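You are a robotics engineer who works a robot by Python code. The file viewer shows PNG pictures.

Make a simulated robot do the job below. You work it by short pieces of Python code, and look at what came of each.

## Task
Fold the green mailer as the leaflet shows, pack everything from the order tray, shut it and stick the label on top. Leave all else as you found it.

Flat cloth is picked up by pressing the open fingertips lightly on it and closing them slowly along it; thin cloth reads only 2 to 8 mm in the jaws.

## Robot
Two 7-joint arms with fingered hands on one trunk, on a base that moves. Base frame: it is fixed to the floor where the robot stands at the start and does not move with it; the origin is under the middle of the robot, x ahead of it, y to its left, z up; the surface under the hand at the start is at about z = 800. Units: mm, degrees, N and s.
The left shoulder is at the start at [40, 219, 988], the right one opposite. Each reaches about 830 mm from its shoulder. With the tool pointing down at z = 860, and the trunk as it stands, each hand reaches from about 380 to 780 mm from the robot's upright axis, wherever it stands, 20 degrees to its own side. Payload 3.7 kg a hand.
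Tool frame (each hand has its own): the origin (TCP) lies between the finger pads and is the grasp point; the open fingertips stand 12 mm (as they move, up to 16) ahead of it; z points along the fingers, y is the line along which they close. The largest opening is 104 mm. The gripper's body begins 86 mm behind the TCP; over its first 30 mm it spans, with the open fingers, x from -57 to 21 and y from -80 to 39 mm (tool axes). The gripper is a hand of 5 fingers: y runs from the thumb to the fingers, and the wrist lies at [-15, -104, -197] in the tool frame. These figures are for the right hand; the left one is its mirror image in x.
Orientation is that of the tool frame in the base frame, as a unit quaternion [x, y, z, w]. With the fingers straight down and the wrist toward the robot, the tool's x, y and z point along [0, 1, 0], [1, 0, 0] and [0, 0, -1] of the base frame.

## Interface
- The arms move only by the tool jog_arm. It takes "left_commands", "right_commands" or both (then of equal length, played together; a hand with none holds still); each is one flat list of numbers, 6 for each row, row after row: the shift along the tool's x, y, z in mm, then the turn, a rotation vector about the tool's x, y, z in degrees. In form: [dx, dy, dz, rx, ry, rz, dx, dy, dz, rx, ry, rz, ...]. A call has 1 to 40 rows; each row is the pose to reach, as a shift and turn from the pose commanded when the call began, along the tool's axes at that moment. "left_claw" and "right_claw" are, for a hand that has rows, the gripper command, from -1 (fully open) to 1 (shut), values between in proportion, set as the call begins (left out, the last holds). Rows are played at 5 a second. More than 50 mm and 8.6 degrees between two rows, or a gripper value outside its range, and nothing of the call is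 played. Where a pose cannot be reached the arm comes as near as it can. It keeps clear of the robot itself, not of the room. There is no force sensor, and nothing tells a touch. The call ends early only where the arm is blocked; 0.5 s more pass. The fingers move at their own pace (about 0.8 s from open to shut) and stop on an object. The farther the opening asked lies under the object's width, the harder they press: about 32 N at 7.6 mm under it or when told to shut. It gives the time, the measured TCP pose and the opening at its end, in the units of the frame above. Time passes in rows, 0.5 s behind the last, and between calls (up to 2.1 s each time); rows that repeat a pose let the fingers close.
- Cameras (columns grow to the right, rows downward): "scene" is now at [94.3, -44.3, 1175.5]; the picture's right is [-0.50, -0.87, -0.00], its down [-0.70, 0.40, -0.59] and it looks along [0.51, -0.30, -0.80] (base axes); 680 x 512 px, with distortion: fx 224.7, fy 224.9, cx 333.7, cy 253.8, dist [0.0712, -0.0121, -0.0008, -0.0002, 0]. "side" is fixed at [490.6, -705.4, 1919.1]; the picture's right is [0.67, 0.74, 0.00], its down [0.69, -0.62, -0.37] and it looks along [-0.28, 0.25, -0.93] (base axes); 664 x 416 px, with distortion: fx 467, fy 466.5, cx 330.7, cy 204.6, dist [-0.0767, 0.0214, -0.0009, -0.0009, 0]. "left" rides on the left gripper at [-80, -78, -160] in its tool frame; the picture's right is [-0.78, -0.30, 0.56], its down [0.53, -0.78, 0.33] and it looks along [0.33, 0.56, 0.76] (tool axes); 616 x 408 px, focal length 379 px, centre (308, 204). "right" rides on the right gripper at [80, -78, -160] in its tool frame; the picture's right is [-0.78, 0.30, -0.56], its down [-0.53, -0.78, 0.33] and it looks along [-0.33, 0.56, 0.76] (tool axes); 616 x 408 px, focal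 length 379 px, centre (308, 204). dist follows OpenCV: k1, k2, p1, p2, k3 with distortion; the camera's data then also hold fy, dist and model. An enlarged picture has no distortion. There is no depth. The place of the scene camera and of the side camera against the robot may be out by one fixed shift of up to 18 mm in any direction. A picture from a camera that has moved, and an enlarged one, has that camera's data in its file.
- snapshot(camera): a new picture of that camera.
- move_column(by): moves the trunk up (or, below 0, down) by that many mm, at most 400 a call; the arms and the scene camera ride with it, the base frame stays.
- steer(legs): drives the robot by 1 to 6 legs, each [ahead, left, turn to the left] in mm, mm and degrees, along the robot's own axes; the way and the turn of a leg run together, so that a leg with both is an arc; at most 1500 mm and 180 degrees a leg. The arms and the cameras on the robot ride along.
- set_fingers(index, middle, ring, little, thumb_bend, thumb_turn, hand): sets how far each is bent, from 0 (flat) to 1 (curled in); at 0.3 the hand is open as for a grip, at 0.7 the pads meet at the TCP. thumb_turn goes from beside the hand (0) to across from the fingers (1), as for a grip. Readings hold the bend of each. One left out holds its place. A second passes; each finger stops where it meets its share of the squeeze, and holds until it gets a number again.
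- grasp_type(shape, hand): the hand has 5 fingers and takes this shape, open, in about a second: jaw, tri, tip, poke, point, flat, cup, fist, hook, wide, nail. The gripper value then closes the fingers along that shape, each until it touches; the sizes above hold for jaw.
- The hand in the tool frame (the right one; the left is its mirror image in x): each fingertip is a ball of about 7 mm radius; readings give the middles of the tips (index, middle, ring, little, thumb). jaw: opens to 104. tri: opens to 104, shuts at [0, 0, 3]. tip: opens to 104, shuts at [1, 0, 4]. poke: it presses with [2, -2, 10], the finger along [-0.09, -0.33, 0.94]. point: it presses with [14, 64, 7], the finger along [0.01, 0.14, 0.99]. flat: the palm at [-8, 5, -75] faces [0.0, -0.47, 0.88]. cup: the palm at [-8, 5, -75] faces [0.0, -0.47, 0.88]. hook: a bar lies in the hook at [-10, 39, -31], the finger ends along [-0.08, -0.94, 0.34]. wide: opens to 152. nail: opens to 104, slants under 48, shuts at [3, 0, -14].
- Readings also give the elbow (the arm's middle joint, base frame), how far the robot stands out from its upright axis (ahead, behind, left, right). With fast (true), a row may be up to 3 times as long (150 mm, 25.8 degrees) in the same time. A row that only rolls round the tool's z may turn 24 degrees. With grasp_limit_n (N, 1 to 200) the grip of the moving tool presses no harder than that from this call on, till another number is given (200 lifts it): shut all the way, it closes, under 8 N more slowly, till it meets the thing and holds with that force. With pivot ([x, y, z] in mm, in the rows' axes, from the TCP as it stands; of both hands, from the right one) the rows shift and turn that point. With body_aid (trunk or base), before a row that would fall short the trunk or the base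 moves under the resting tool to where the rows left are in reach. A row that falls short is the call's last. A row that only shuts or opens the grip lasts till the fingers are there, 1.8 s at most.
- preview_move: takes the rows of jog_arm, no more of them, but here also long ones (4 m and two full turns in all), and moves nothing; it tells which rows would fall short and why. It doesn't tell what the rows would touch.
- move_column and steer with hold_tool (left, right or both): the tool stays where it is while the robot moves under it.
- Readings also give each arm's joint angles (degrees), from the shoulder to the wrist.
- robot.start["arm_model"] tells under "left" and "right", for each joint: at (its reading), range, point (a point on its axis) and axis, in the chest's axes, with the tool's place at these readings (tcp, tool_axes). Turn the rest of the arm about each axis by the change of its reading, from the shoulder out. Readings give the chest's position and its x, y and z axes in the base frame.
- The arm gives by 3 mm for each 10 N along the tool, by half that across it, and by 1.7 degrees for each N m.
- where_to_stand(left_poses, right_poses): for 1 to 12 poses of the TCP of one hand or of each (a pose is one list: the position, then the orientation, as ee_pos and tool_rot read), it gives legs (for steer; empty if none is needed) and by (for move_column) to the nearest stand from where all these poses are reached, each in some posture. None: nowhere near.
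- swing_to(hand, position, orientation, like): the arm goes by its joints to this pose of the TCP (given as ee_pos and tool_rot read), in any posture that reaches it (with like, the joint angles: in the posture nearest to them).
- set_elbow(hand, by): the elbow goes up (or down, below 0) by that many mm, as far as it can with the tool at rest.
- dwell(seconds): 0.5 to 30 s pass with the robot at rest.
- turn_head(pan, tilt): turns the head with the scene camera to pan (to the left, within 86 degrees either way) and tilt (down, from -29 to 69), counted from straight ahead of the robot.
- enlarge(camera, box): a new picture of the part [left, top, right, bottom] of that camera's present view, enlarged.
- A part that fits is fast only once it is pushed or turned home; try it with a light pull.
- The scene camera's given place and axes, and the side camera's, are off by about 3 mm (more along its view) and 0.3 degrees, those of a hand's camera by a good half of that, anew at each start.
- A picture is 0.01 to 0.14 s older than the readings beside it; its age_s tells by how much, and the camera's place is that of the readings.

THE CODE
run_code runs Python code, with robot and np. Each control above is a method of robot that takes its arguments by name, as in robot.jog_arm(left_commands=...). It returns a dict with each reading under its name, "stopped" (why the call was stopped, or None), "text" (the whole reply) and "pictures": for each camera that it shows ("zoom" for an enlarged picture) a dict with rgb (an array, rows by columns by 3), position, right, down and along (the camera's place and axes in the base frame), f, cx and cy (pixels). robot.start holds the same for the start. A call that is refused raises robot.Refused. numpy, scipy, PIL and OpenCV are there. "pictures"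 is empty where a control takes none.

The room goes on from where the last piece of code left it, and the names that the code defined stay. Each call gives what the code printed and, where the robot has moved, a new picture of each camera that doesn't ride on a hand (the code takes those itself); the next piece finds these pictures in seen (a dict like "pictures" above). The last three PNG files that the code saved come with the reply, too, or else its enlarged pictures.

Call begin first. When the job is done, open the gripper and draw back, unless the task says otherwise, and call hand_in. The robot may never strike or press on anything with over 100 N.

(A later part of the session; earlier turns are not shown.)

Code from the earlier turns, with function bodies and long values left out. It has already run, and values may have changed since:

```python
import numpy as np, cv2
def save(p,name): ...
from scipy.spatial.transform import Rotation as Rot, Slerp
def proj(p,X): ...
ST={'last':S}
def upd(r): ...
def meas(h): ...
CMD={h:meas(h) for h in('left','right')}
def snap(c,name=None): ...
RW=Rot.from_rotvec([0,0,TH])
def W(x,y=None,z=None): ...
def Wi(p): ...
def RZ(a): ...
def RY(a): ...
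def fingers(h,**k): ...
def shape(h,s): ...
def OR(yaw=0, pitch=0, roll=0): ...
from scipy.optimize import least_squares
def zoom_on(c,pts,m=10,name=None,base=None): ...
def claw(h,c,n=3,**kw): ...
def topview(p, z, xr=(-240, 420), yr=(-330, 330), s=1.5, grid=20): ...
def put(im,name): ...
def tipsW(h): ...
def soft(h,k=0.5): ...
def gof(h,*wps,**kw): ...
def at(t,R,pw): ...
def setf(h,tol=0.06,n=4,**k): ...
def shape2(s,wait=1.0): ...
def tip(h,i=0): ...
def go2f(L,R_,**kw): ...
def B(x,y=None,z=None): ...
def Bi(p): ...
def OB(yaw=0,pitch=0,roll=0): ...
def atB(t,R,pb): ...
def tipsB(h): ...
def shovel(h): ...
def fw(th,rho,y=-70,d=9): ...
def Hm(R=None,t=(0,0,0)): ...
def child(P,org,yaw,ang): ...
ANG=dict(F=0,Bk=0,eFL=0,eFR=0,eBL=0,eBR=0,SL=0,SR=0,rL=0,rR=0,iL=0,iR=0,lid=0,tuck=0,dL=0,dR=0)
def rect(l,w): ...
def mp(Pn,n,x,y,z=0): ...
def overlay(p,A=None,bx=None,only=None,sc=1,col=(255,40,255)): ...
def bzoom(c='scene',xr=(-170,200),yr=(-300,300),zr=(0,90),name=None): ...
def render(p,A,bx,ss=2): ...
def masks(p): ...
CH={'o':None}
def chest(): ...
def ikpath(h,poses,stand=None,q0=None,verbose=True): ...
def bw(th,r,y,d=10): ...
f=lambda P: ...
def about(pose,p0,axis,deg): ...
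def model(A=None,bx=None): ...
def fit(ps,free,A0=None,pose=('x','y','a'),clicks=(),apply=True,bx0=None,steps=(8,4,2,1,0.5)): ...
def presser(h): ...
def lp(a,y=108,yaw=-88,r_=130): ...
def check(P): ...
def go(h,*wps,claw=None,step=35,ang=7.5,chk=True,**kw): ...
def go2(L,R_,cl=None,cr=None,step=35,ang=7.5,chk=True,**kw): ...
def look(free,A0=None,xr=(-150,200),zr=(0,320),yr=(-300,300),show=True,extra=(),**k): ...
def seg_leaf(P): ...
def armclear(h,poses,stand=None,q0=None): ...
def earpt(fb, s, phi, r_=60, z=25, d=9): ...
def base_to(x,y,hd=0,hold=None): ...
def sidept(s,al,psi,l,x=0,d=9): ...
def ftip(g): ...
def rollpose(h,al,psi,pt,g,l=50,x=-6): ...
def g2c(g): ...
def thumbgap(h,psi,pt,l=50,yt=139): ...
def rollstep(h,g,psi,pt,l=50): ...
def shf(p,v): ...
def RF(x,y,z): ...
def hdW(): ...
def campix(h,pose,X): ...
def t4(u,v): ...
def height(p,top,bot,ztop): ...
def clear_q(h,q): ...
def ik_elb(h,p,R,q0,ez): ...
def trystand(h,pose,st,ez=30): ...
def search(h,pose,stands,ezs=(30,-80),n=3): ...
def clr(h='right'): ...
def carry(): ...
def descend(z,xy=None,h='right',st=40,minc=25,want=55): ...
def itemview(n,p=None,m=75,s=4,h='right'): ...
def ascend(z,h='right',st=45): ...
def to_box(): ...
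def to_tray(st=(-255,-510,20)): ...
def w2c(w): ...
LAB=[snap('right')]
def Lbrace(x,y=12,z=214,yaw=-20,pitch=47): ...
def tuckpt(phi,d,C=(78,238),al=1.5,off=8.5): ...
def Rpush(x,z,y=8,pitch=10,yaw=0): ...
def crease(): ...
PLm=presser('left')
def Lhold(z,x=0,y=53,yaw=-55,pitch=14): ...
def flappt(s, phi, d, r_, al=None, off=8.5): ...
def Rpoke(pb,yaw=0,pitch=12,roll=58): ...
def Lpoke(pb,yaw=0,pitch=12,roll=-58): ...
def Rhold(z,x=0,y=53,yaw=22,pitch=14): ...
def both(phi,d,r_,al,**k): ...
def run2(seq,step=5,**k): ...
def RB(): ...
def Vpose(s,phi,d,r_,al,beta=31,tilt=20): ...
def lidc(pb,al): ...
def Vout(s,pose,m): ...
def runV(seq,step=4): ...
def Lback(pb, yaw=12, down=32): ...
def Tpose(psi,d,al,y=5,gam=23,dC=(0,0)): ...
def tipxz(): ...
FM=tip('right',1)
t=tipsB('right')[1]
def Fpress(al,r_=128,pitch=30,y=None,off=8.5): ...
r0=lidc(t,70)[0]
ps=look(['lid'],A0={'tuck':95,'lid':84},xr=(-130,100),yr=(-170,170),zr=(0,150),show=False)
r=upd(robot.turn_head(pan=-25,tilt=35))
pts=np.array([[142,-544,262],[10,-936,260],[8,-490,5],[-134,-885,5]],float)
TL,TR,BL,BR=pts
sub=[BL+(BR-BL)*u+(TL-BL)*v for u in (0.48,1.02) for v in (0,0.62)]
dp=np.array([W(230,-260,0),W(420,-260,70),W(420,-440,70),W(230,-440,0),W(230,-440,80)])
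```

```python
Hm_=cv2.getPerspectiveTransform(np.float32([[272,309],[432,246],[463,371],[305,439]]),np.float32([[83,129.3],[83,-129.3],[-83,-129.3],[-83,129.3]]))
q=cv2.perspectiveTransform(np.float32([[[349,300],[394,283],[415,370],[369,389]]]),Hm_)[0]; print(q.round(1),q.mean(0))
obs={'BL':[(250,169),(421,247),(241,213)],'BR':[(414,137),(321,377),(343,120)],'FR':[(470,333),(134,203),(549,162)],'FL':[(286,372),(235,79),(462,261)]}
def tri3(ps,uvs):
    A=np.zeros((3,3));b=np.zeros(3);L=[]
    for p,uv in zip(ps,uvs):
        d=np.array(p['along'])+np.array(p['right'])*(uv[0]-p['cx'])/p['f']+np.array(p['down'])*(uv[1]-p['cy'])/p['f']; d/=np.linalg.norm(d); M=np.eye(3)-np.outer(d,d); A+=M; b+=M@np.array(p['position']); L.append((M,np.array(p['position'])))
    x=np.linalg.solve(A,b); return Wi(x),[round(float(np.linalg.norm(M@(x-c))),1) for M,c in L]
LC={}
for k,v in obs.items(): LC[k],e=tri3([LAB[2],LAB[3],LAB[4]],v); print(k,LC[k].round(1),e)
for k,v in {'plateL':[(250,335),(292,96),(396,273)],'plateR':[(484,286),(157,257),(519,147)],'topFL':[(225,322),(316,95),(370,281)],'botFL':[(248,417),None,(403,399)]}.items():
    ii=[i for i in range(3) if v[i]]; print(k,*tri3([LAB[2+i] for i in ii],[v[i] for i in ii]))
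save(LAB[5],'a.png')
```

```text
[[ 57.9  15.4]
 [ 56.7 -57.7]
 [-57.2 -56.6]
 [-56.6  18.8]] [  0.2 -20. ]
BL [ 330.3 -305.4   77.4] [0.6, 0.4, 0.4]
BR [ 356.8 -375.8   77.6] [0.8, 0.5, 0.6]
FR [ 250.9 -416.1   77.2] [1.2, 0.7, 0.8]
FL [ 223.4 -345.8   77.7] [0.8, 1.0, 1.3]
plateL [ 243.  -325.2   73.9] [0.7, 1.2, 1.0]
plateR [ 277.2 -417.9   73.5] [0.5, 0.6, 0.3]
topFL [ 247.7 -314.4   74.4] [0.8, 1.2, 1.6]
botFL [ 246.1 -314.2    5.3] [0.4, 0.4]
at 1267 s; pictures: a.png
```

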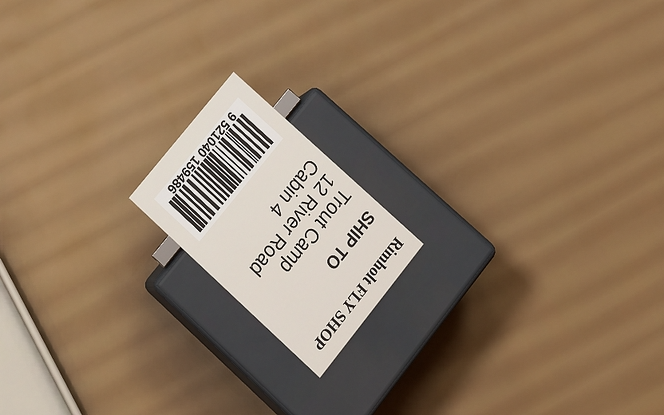

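```python
LY=20.7; lu=np.array([np.cos(np.radians(LY)),np.sin(np.radians(LY)),0]); lv=np.array([-lu[1],lu[0],0]); LF0=np.array([237.2,-381,77.5])
def Gpose(s=13,dz=0,yaw=0,pitch=63,back=0):
    R=OR(yaw,pitch); p=LF0+s*lu+[0,0,dz]-back*np.array([np.cos(np.radians(yaw)),np.sin(np.radians(yaw)),0]); return at(np.array([0,0,3.3]),R,p)
for st in [(-420,-150,0,425),(-420,-150,0,340),(-440,-120,-10,340),(-420,-200,10,340)]:
    print(st); o=ikpath('right',[Gpose(back=70,dz=90,pitch=50),Gpose(back=40),Gpose()],st,[20,10,-20,90,0,10,0])
    CH['o']=st; print([ (round(clear_q('right',q[0])[0]),clear_q('right',q[0])[1]) for q in o]); CH['o']=None
print(Wi(meas('left')[0]),Wi(meas('right')[0]))
```

```text
(-420, -150, 0, 425)
right [  8   7  -2 106   0 -27   8] e 0 0 elb [-317. -407.  117.] wr [ -41. -392.  216.]
right [10  3  0 76 -1 14  4] e 0 0 elb [-307. -385.  117.] wr [ -17. -392.   75.]
right [18  3  0 65 -1 17  4] e 0 0 elb [-265. -384.  131.] wr [  23. -392.   75.]
[(102, 'hand'), (59, 'wrist'), (51, 'wrist')]
(-420, -150, 0, 340)
right [ 15  10  -2 115   1 -43   9] e 0 0 elb [-278. -422.   45.] wr [ -41. -392.  216.]
right [10  4  0 92 -2 -2  7] e 0 0 elb [-307. -391.   33.] wr [ -17. -392.   75.]
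right [17  4  0 83 -2  0  6] e 0 0 elb [-269. -390.   45.] wr [  23. -392.   75.]
[(102, 'hand'), (59, 'wrist'), (51, 'wrist')]
(-440, -120, -10, 340)
right [ 26   9 -12 101   6 -38   9] e 0 0 elb [-294. -414.   68.] wr [ -41. -392.  216.]
right [ 22   5 -11  77   3   2   6] e 0 0 elb [-309. -387.   55.] wr [ -17. -392.   75.]
right [ 30   3 -12  65   3   6   6] e 0 0 elb [-270. -385.   76.] wr [  23. -392.   75.]
[(102, 'hand'), (59, 'wrist'), (51, 'wrist')]
(-420, -200, 10, 340)
right [  9   4   5 123  -6 -46   8] e 0 0 elb [-269. -420.   33.] wr [ -41. -392.  216.]
right [  4  -2   9 100  -8  -4   6] e 0 0 elb [-306. -394.   26.] wr [ -17. -392.   75.]
right [11 -1 10 92 -9 -2  6] e 0 0 elb [-267. -394.   33.] wr [  23. -392.   75.]
[(102, 'hand'), (59, 'wrist'), (51, 'wrist')]
[-27.3 205.1 248.4] [-122.4 -135.8  179.9]
at 1267 s; pictures: none, as the robot has not moved
```

```python
ps=look(['lid'],xr=(-100,100),yr=(-150,150),zr=(0,110),show=False)
base_to(-420,-150,0)
r=upd(robot.turn_head(pan=-18,tilt=35))
shape('right','tri'); r=claw('right',w2c(28),n=8); print(r['right_fingertips'])
r=gof('right',Gpose(back=90,dz=100,pitch=48),step=20); clr()
r=gof('right',Gpose(back=60,dz=40,pitch=58),step=15); clr()
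p=snap('right'); LAB.append(p)
def drawlab(p,z=77.5,sc=2):
    im=cv2.resize(np.asarray(p['rgb']).astype(np.uint8),None,fx=sc,fy=sc,interpolation=cv2.INTER_CUBIC)
    c=np.array([W(LC[k][0],LC[k][1],z) for k in ('BL','BR','FR','FL')]); uv=(proj(p,c)+0.5)*sc-0.5
    cv2.polylines(im,[np.round(uv*8).astype(np.int32)],True,(255,0,255),1,cv2.LINE_AA,3); return im
put(drawlab(p),'a.png')
```

```text
fit {'x': -51.5, 'y': -13.5, 'a': -4.85} {'lid': 89.5} cost 4078
base W [-420.8 -151.9] 0.9 None []
[[9.4, 21.3, 3.9], [-9.0, 21.2, 4.6], [-24.9, -8.1, -55.0], [-35.5, -7.8, -61.5], [-0.5, -20.7, 2.6]]
right W [ 155.9 -378.5  179.7] err [-1.1 -2.  -0. ] rot err 0.3 w 26.7 elb [-284.7 -585.9  212.2] q [ 18  44 -37 113 -29 -45  74]
  leaflet clearance 105 (hand) elbow [-284. -582.  213.] wrist [ -62. -392.  235.]
right W [ 187.3 -374.5  117.5] err [ 0.7  1.9 -1.7] rot err 0.2 w 26.7 elb [-298.7 -522.4  159.2] q [ 12  30 -30  93 -72 -29 102]
  leaflet clearance 90 (hand) elbow [-299. -519.  161.] wrist [ -37. -390.  135.]
at 1280 s; pictures: scene, side, a.png
```

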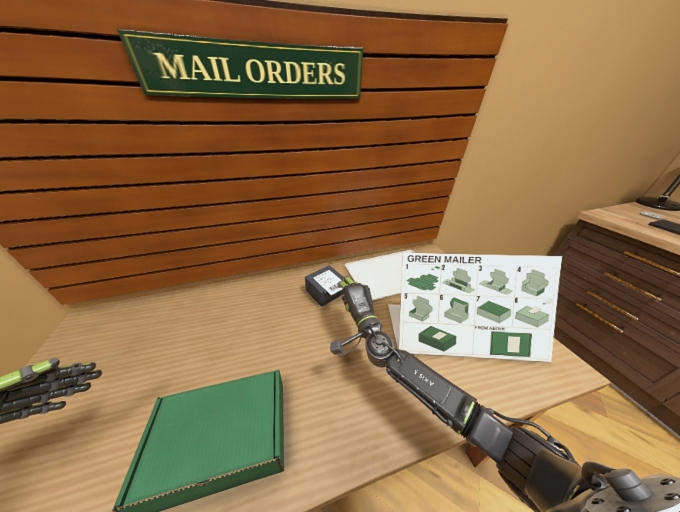

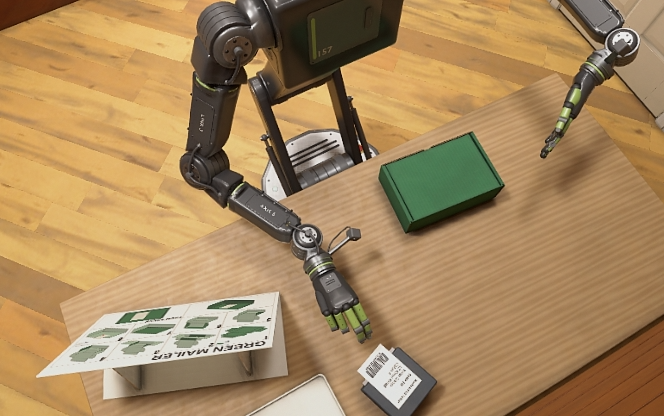

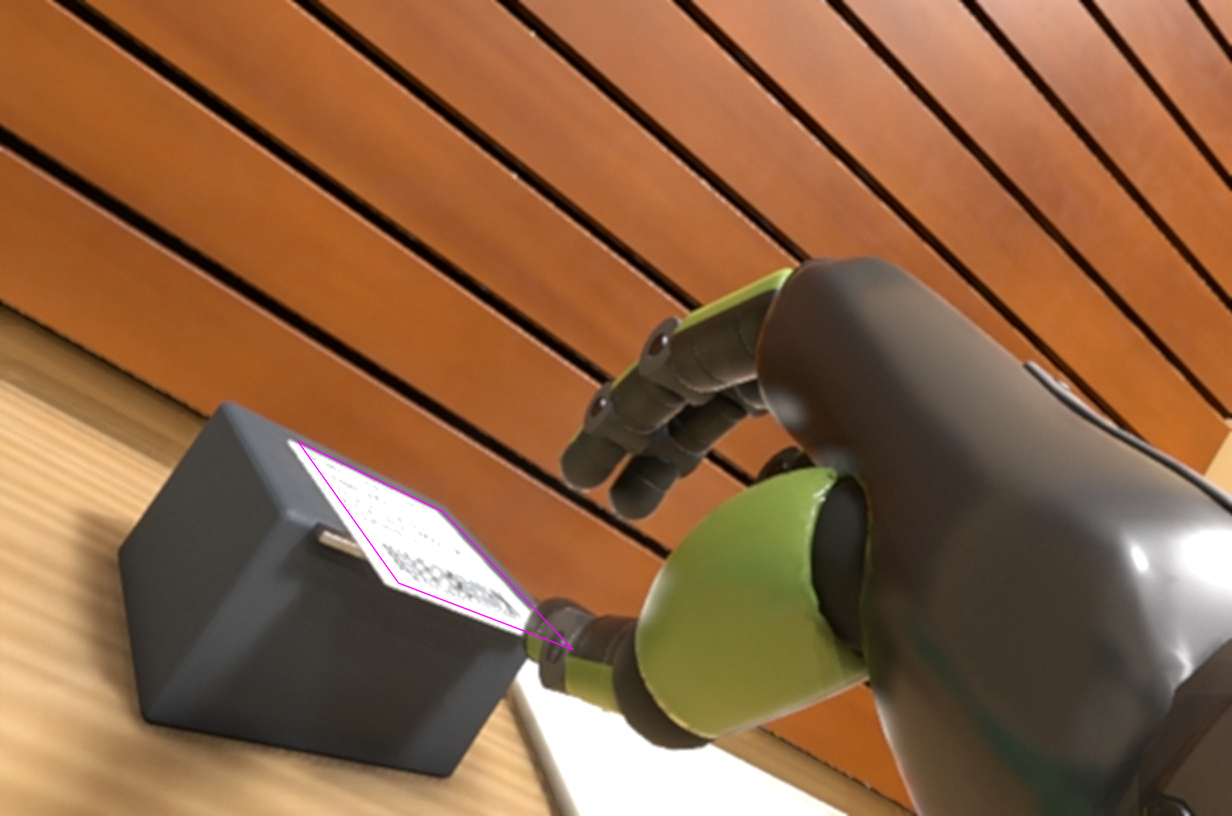

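```python
LF0=LF0+np.array([0,2.0,-0.5])
r=gof('right',Gpose(back=42,dz=0,pitch=63),step=10); clr()
p=snap('right'); put(drawlab(p),'a.png'); print(tipsW('right')[[0,1,4]])
r=gof('right',Gpose(s=14,back=0),step=6); clr(); print(tipsW('right')[[0,1,4]])
def labc(pw): d=np.array(pw)-LF0; return np.array([d@lu,d@lv,d[2]]).round(1)
print([labc(t) for t in tipsW('right')[[0,1,4]]])
p=snap('right'); put(drawlab(p),'b.png')
zoom_on('side',dp,m=3,name='c.png');
```

```text
right W [ 204.  -373.4   80.2] err [-0.4  1.   1.7] rot err 0.3 w 26.7 elb [-275.7 -503.3  158.9] q [ 17  27 -37  77 -99 -35 132]
  leaflet clearance 64 (wrist) elbow [-277. -502.  160.] wrist [ -20. -388.   76.]
[[ 217.1 -364.1   97.5]
 [ 217.7 -382.5   97. ]
 [ 196.9 -373.8   60.6]]
right W [ 249.4 -374.5   78.8] err [ 2.  -0.4  0.3] rot err 0.3 w 26.7 elb [-234.9 -486.5  171.4] q [  25   24  -40   65 -102  -35  139]
  leaflet clearance 54 (wrist) elbow [-237. -486.  171.] wrist [  23. -389.   75.]
[[ 262.5 -365.1   96.1]
 [ 263.1 -383.5   95.6]
 [ 242.3 -374.9   59.2]]
[array([28.6,  4.1, 19.1]), array([ 22.7, -13.4,  18.6]), array([  6.2,   2. , -17.8])]
at 1284 s; pictures: scene, side, a.png, b.png, c.png
```

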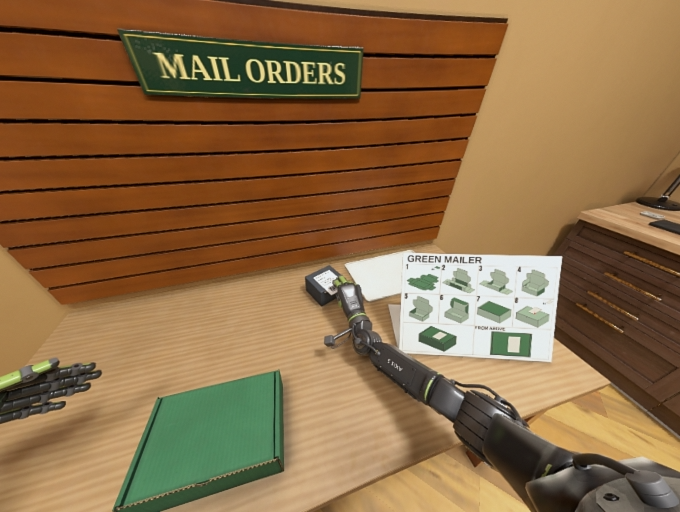

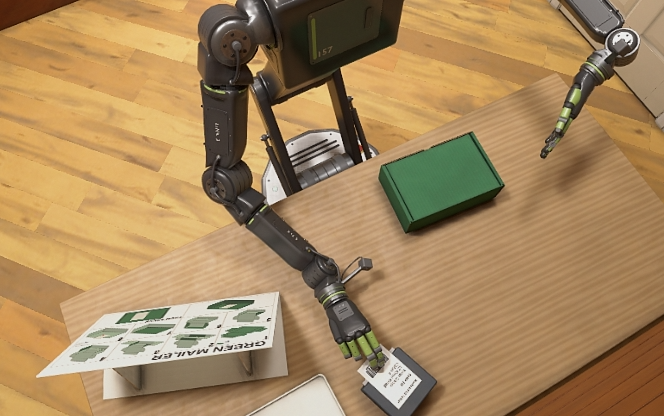

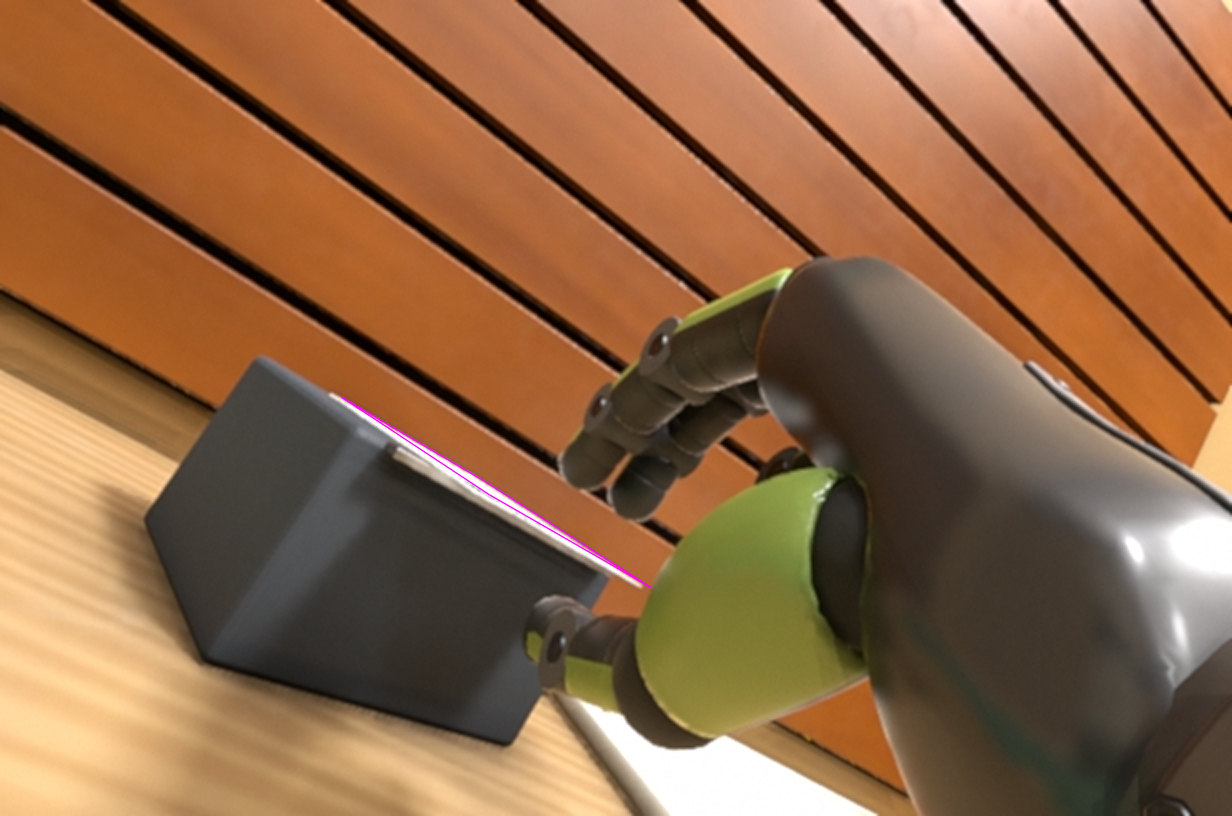

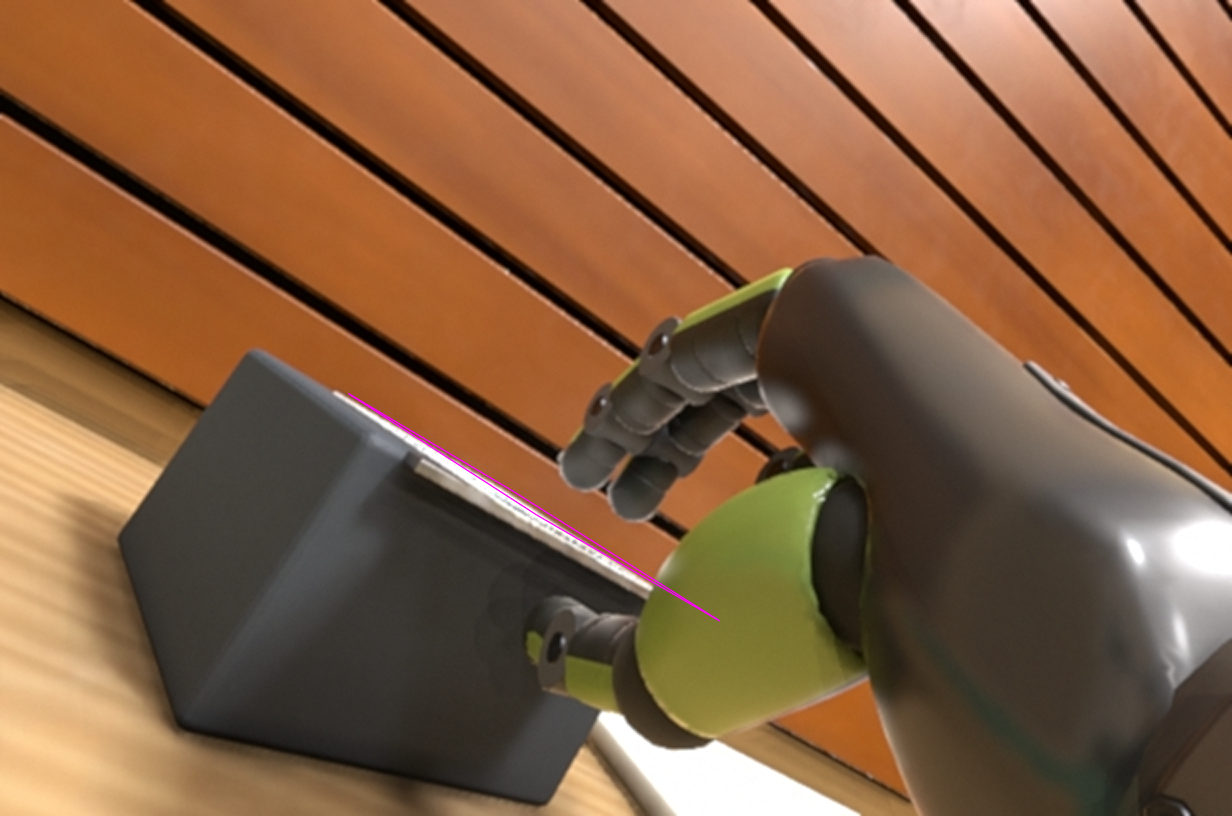

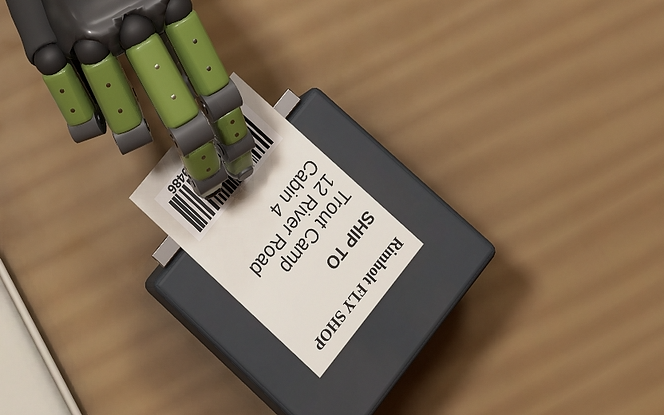

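```python
r=gof('right',shf(CMD['right'],np.array([0,0,-1.2])),step=3,quiet=True)
r=claw('right',w2c(10),n=5,grasp_limit_n=20); print(r['right_width'],[labc(t) for t in tipsW('right')[[0,1,4]]])
r=claw('right',1,n=7,grasp_limit_n=20); print(r['right_width'],[labc(t) for t in tipsW('right')[[0,1,4]]],r['right_fingertips'])
p=snap('right'); put(drawlab(p,76),'b.png')
zoom_on('side',dp,m=3,name='c.png');
```

```text
7.8 [array([22.7,  5.9,  7.5]), array([ 16.2, -10.1,   7.6]), array([  8.1,   2.1, -15.1])]
0.0 [array([17.6,  7.1,  5.7]), array([14.4, -6.8,  6.9]), array([10.7,  1.5, -5.5])] [[8.4, 5.4, 2.3], [-5.7, 7.4, 3.4], [-25.7, -4.5, -65.6], [-36.9, -4.7, -69.5], [0.7, -6.6, 3.2]]
at 1288 s; pictures: scene, side, b.png, c.png
```

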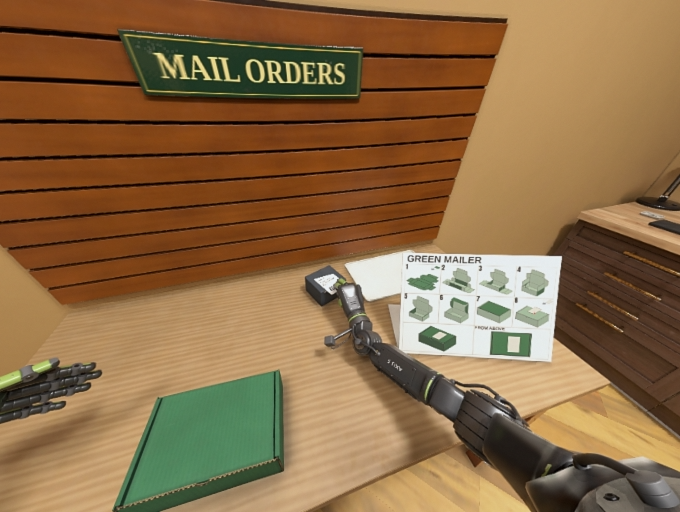

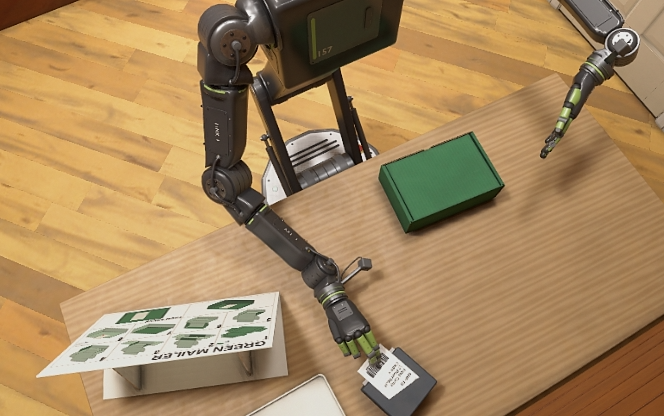

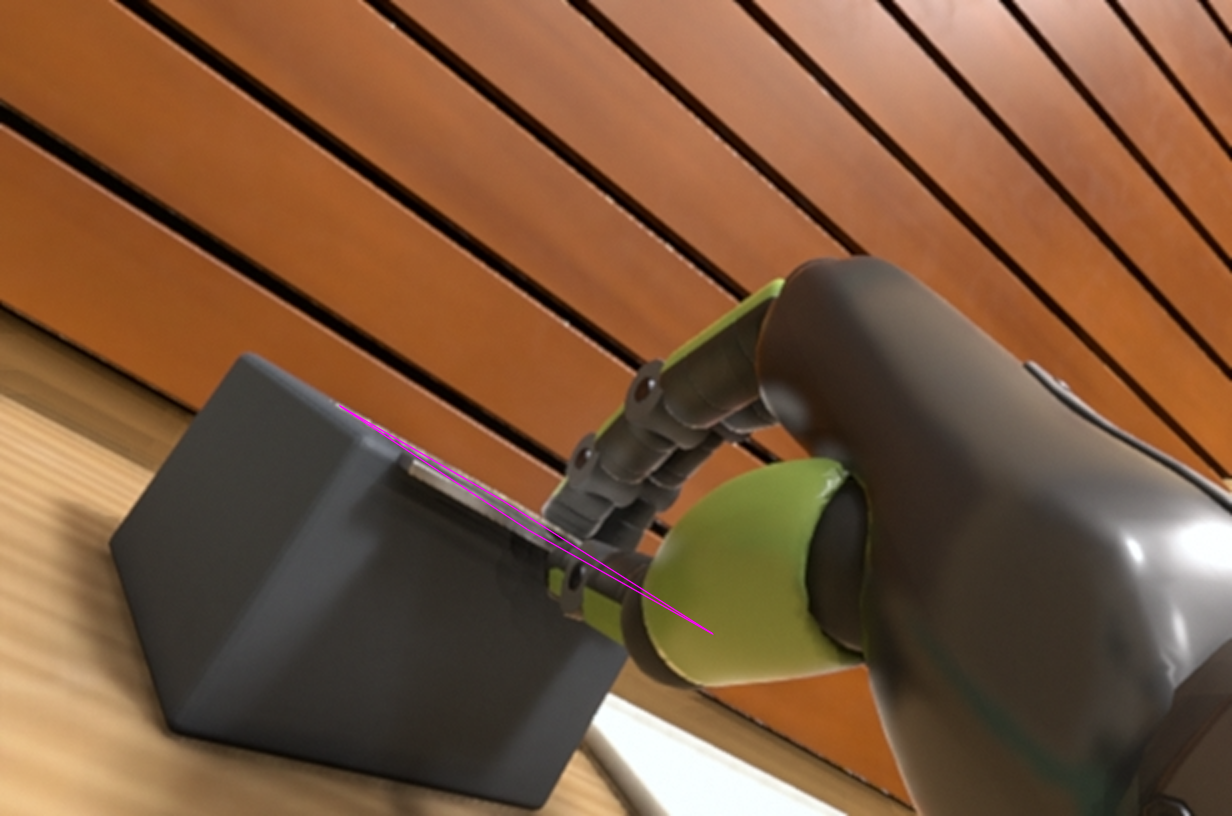

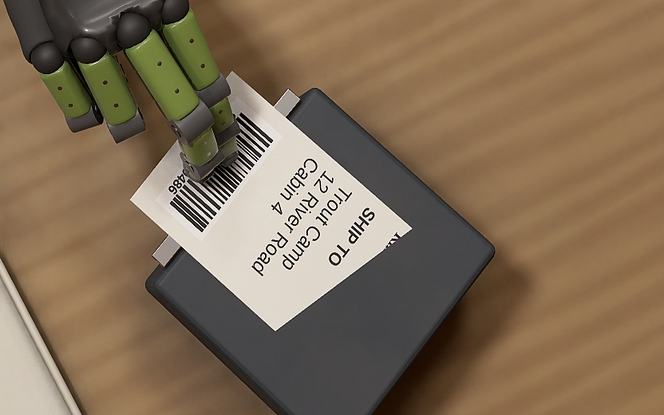

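```python
P0=CMD['right']
r=gof('right',shf(P0,RW.apply([0,0,10])),step=2.5); print(r['right_width'],[labc(t) for t in tipsW('right')[[0,1,4]]])
p=snap('right'); put(drawlab(p,76),'b.png')
zoom_on('side',dp,m=3,name='c.png'); zoom_on('scene',dp,m=3,name='a.png');
```

```text
right W [ 246.5 -374.9   88.4] err [-2.2 -0.5  0.2] rot err 0.6 w 0.0 elb [-239.7 -490.5  171.4] q [  24   25  -39   68 -101  -34  136]
0.0 [array([17.3,  6.8, 15.2]), array([14.4, -7.3, 15.4]), array([9.4, 0.2, 5.4])]
at 1289 s; pictures: scene, side, b.png, c.png, a.png
```

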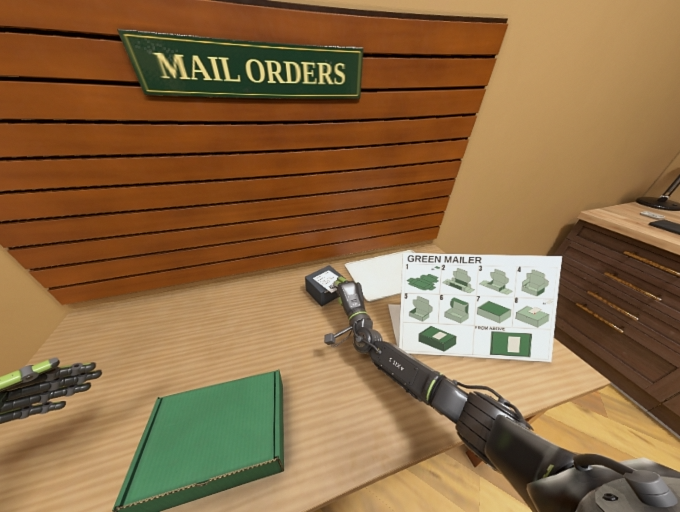

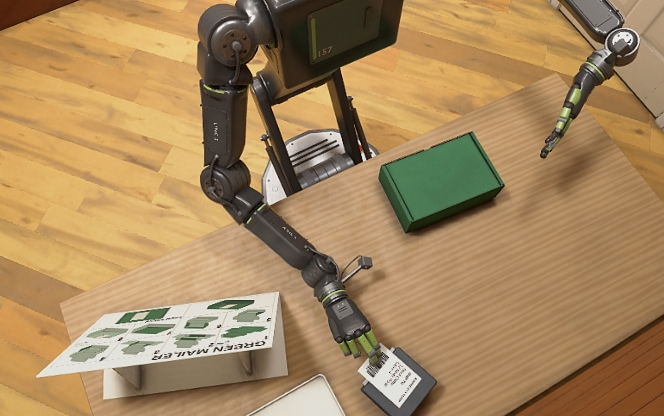

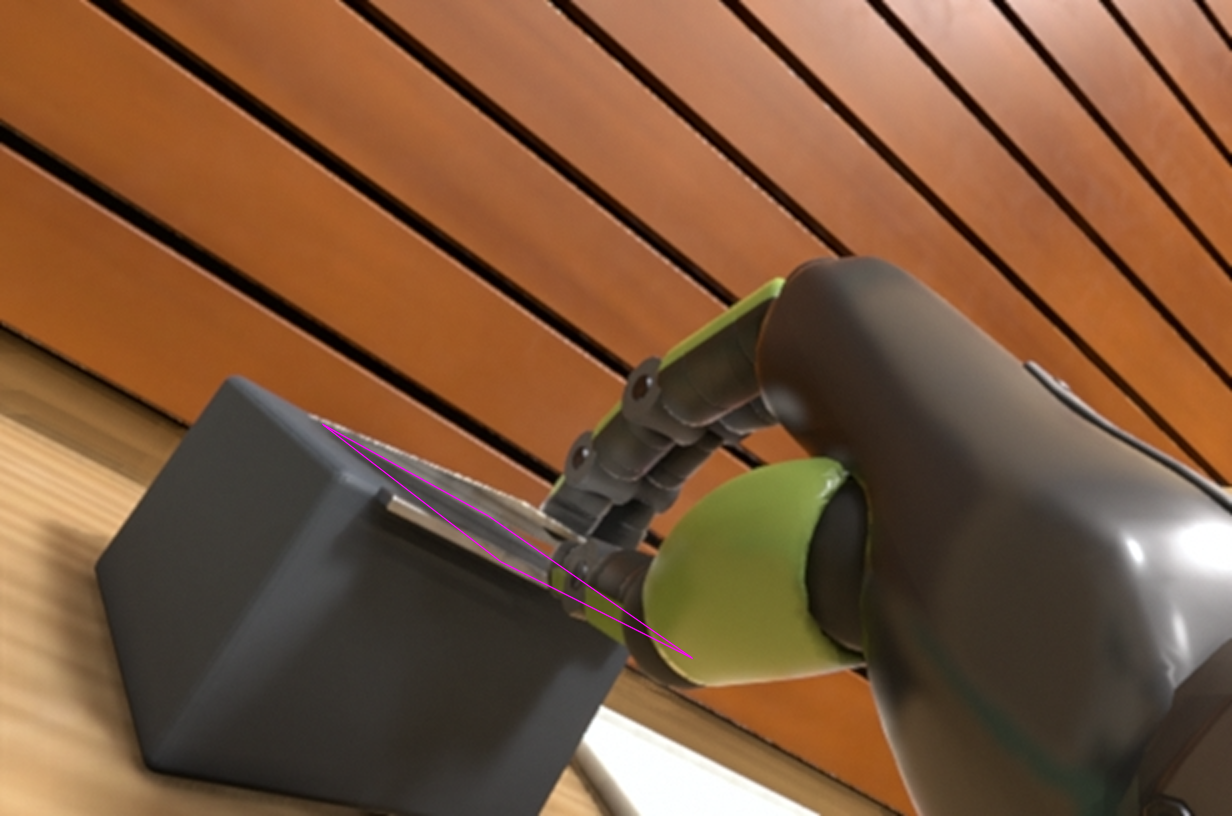

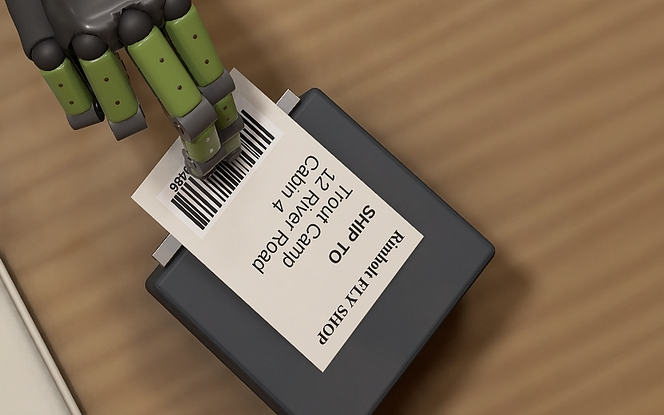

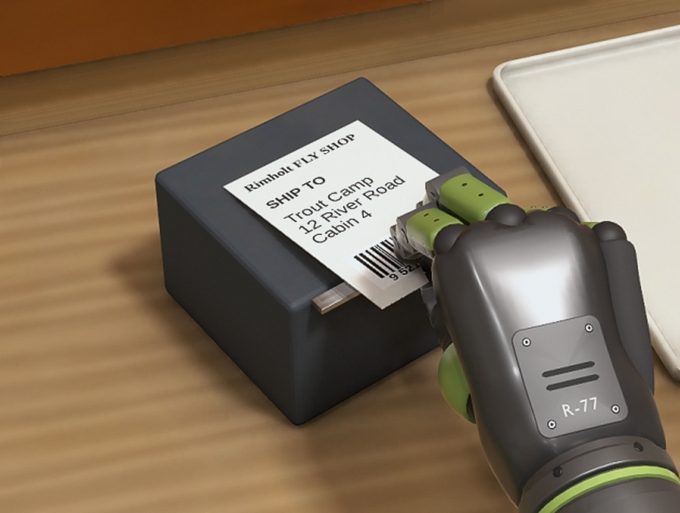

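```python
r=gof('right',shf(P0,RW.apply([0,0,40])),step=4,quiet=True)
r=gof('right',shf(P0,RW.apply([-10,5,75])),step=6); print(r['right_width'],r['right_fingertips'])
tp=Wi(meas('right')[0]); bx_=np.array([W(*(tp+np.array([a,b,c]))) for a in (-30,120) for b in (-55,85) for c in (-50,20)])
LH=[zoom_on('scene',bx_,m=3,name='a.png'),zoom_on('side',bx_,m=3,name='b.png'),snap('right','c.png')]; LHpose=meas('right')
```

```text
right W [ 237.5 -369.8  153.3] err [-1.3 -0.4  0.1] rot err 0.5 w 0.0 elb [-259.6 -495.1  164.1] q [ 20  25 -29  84 -79 -25 108]
0.0 [[9.6, 6.1, 4.5], [-6.8, 4.4, 2.9], [-25.7, -4.5, -65.6], [-36.9, -4.7, -69.5], [0.7, -4.9, 1.8]]
at 1293 s; pictures: scene, side, a.png, b.png, c.png
```

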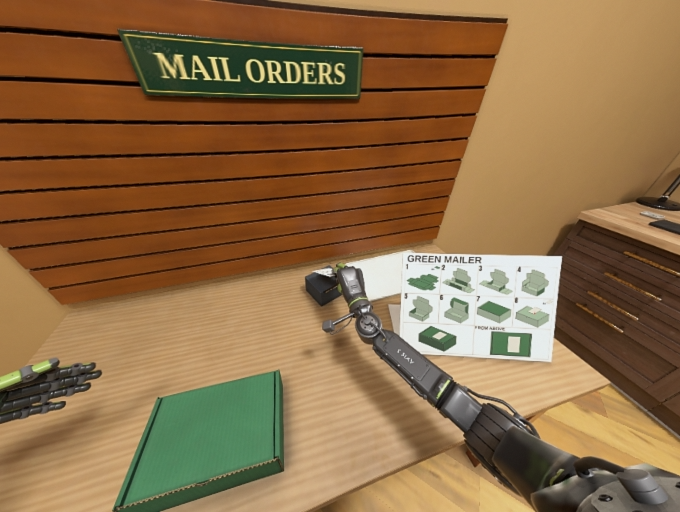

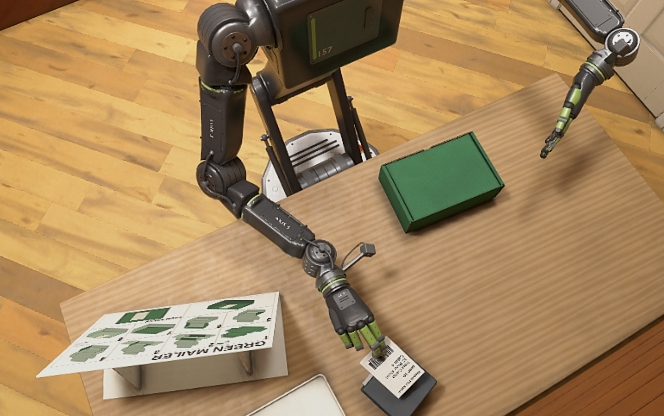

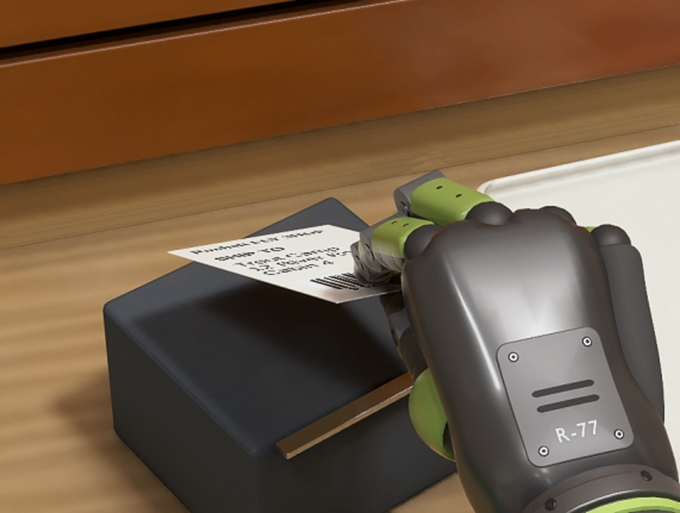

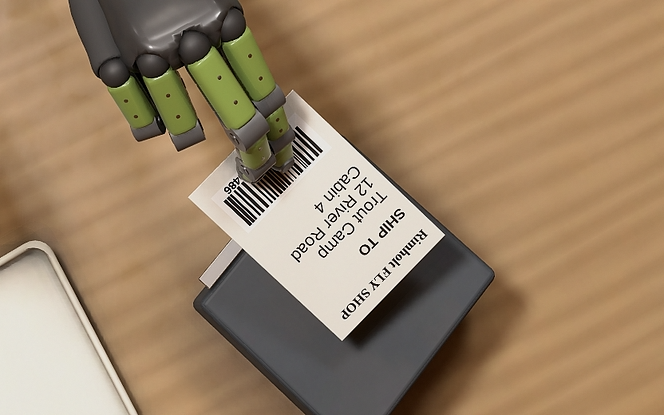

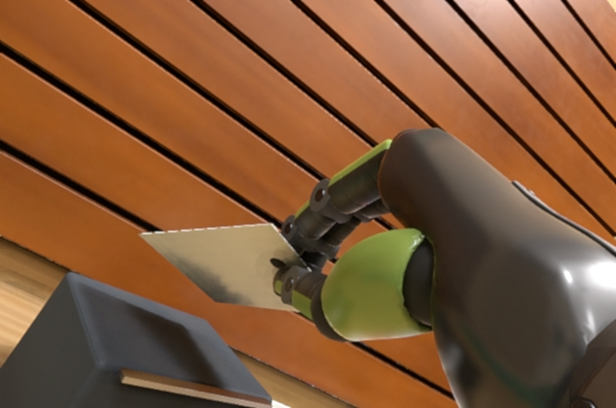

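```python
LLOC={'FL':(-57,37.7,0),'FR':(-57,-37.7,0),'BL':(57,37.7,0),'BR':(57,-37.7,0)}
def fitlab(obs,p0,R0):
    def f(v):
        R=Rot.from_rotvec(v[3:])*R0; return np.concatenate([(proj(p,p0+v[:3]+R.apply(LLOC[k]))[0]-np.array(uv))*np.linalg.norm(p0-np.array(p['position']))/p['f'] for p,k,uv in obs])
    s=least_squares(f,np.zeros(6)); print('res',np.abs(s.fun).max().round(1)); return p0+s.x[:3],Rot.from_rotvec(s.x[3:])*R0
obs=[(LH[1],'FL',(292,89)),(LH[1],'FR',(188,197)),(LH[1],'BL',(444,235)),(LH[1],'BR',(342,341)),(LH[0],'BL',(166,251)),(LH[0],'FL',(336,304)),(LH[0],'BR',(328,223)),(LH[2],'BL',(139,233)),(LH[2],'FL',(272,223)),(LH[2],'BR',(216,302))]
lp,lR=fitlab(obs,W(280,-355,135),RW*RZ(20)*RY(20))
print(Wi(lp),(RW.inv()*lR).as_euler('ZYX',degrees=True))
pt,Rt=LHpose; LT=(Rt.inv().apply(lp-pt),Rt.inv()*lR); print(LT[0],LT[1].as_matrix().round(2)); print('pinch in label',LT[1].inv().apply(np.array([0.7,0,3])-LT[0]))
def Lay(slope,h,x=0,y=-20,yaw=0):
    # label sloping down to its back edge, which is h above the lid
    R=RB()*RZ(yaw)*RY(slope); c=B(x+57,y,81.5+h)-R.apply([57,0,0]); Rh=R*LT[1].inv(); return (c-Rh.apply(LT[0]),Rh)
for sl in (10,14,18):
    p,R=Lay(sl,0); print(sl,'TCP',Bi(p).round(),'thumb tip',Bi(p+R.apply([0.7,-5,2])).round(),'thumb mid',[Bi(p+R.apply(v)).round() for v in ([0,-18,-25],[0,-35,-55],[0,-50,-90])],'wrist',Bi(p+R.apply([-15,-104,-197])).round(),'cam',Bi(p+R.apply([80,-78,-160])).round())
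for st in [(-640,200,-15,425),(-620,240,-20,425),(-660,160,-10,425)]:
    print(st); ikpath('right',[Lay(20,60),Lay(14,0)],st,ST['last']['right_joint angles'])
    ikpath('left',[atB(PLm,OB(-70,14),(45,-15,140)),atB(PLm,OB(-70,14),(45,-15,90))],st,[30,38,-45,90,70,-42,-30])
```

```text
res 2.0
[ 278.8 -352.9  134.3] [22.3 23.  15.5]
[16.8  2.1 45.5] [[ 0.3  0.9 -0.1]
 [ 0.1  0.1  1. ]
 [ 0.9 -0.3 -0. ]]
pinch in label [-45.5  -0.2  -0.1]
10 TCP [-47. -20. 100.] thumb tip [-46. -20.  95.] thumb mid [array([-74., -13.,  87.]), array([-105.,   -4.,   75.]), array([-141.,    7.,   67.])] wrist [-256.   26.   35.] cam [-185.  104.   39.]
14 TCP [-45. -20. 107.] thumb tip [-45. -20. 102.] thumb mid [array([-73., -13.,  96.]), array([-105.,   -4.,   87.]), array([-141.,    7.,   81.])] wrist [-258.   26.   57.] cam [-187.  104.   56.]
18 TCP [-43. -20. 114.] thumb tip [-43. -20. 109.] thumb mid [array([-72., -13., 105.]), array([-104.,   -4.,   98.]), array([-141.,    7.,   94.])] wrist [-259.   26.   79.] cam [-188.  104.   73.]
(-640, 200, -15, 425)
right [ 14   8 -38  93 -90 -42  83] e 0 0 elb [-578.  -77.  124.] wr [-308.   34.  150.]
right [  18   10  -48   74 -107  -56  110] e 0 0 elb [-563.  -88.  131.] wr [-307.   34.   57.]
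left [ 58  10 -49  57  72 -53 -36] e 0 0 elb [-269.  372.  271.] wr [-58. 169. 295.]
left [ 55   8 -48  50  74 -49 -43] e 0 0 elb [-280.  361.  256.] wr [-58. 169. 245.]
(-620, 240, -20, 425)
right [ 14  11 -39  94 -89 -38  85] e 0 0 elb [-586.  -56.  126.] wr [-308.   34.  150.]
right [  19   13  -50   75 -107  -54  114] e 0 0 elb [-571.  -68.  134.] wr [-307.   34.   57.]
left [ 56  13 -49  64  66 -52 -25] e 0 0 elb [-238.  398.  261.] wr [-58. 169. 295.]
left [ 53  12 -50  58  68 -47 -32] e 0 0 elb [-250.  391.  245.] wr [-58. 169. 245.]
(-660, 160, -10, 425)
right [ 14   5 -37  91 -92 -45  81] e 0 0 elb [-569.  -96.  123.] wr [-308.   34.  150.]
right [  18    7  -47   71 -106  -59  107] e 0 0 elb [-554. -106.  129.] wr [-307.   34.   57.]
left [ 61   5 -46  46  77 -56 -47] e 0 0 elb [-300.  335.  286.] wr [-58. 169. 295.]
left [ 59   2 -45  37  79 -52 -56] e 0 0 elb [-308.  320.  275.] wr [-58. 169. 245.]
at 1293 s; pictures: none, as the robot has not moved
```

```python
r=gof('right',(W(110,-340,215),OR(0,60)),step=15); clr()
base_to(-625,215,-18)
r=upd(robot.turn_head(pan=-3,tilt=40))
PLm=presser('left')
ANG.update(lid=91.5)
ps=look(['lid'],xr=(-100,100),yr=(-150,150),zr=(0,110)); snap('right','c.png'); print(ST['last']['right_fingertips'])
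```

```text
right W [ 111.7 -340.1  213.1] err [ 1.7 -0.1 -1.9] rot err 0.2 w 0.0 elb [-330.5 -545.5  168.5] q [  6  35 -31 121 -52 -43  77]
  leaflet clearance 160 (hand) elbow [-332. -542.  169.] wrist [-113. -353.  223.]
base W [-627.5  217.8] -17.6 None []
[[-5.8, 56.9, 3.9], [10.0, 58.9, 3.7], [26.8, 59.8, 0.2], [47.0, 56.0, -18.2], [-41.2, 57.1, -48.0]]
fit {'x': -51.5, 'y': -11.5, 'a': -4.97} {'lid': 99.5} cost 4425
[[8.6, 5.9, 3.2], [-7.0, 5.1, 3.7], [-25.7, -4.5, -65.6], [-36.9, -4.7, -69.5], [0.4, -4.2, 2.2]]
at 1304 s; pictures: scene, side, a.png, b.png, c.png
```

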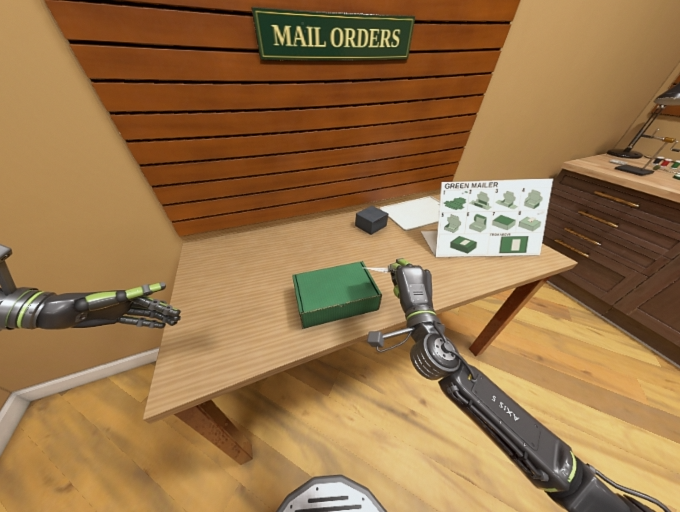

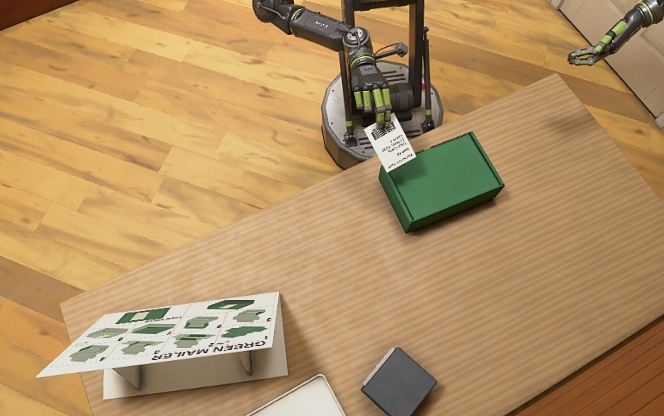

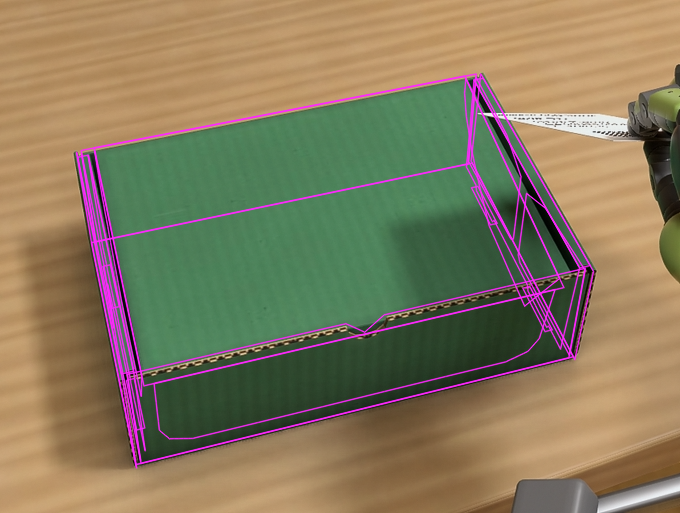

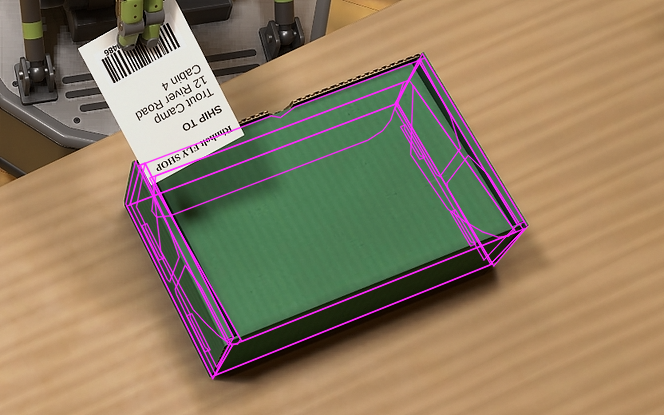

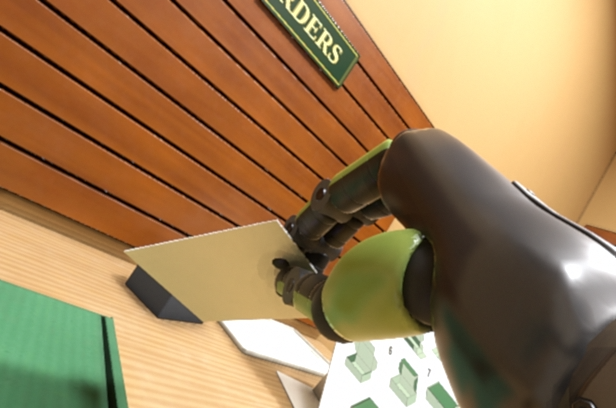

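```python
ANG.update(lid=91.5)
r=gof('right',Lay(14,75,x=-25,y=-40),Lay(12,50),step=12,ang=5); print(r['right_fingertips'])
LH=[bzoom('scene',xr=(-75,75),yr=(-80,40),zr=(80,170),name='a.png'),bzoom('side',xr=(-75,75),yr=(-80,40),zr=(80,170),name='b.png'),snap('right')]; LHpose=meas('right')
put(cv2.resize(np.asarray(LH[2]['rgb']).astype(np.uint8),None,fx=2,fy=2,interpolation=cv2.INTER_CUBIC),'c.png')
```

```text
right W [-101.6  -28.5  150.2] err [-2.3 -1.2 -3.3] rot err 0.3 w 0.0 elb [-575.6  -82.8  135.8] q [  16   12  -47   83 -105  -52  106]
[[8.6, 5.9, 3.2], [-7.6, 4.2, 3.2], [-25.7, -4.5, -65.6], [-36.9, -4.7, -69.5], [0.4, -4.2, 2.2]]
at 1308 s; pictures: scene, side, a.png, b.png, c.png
```

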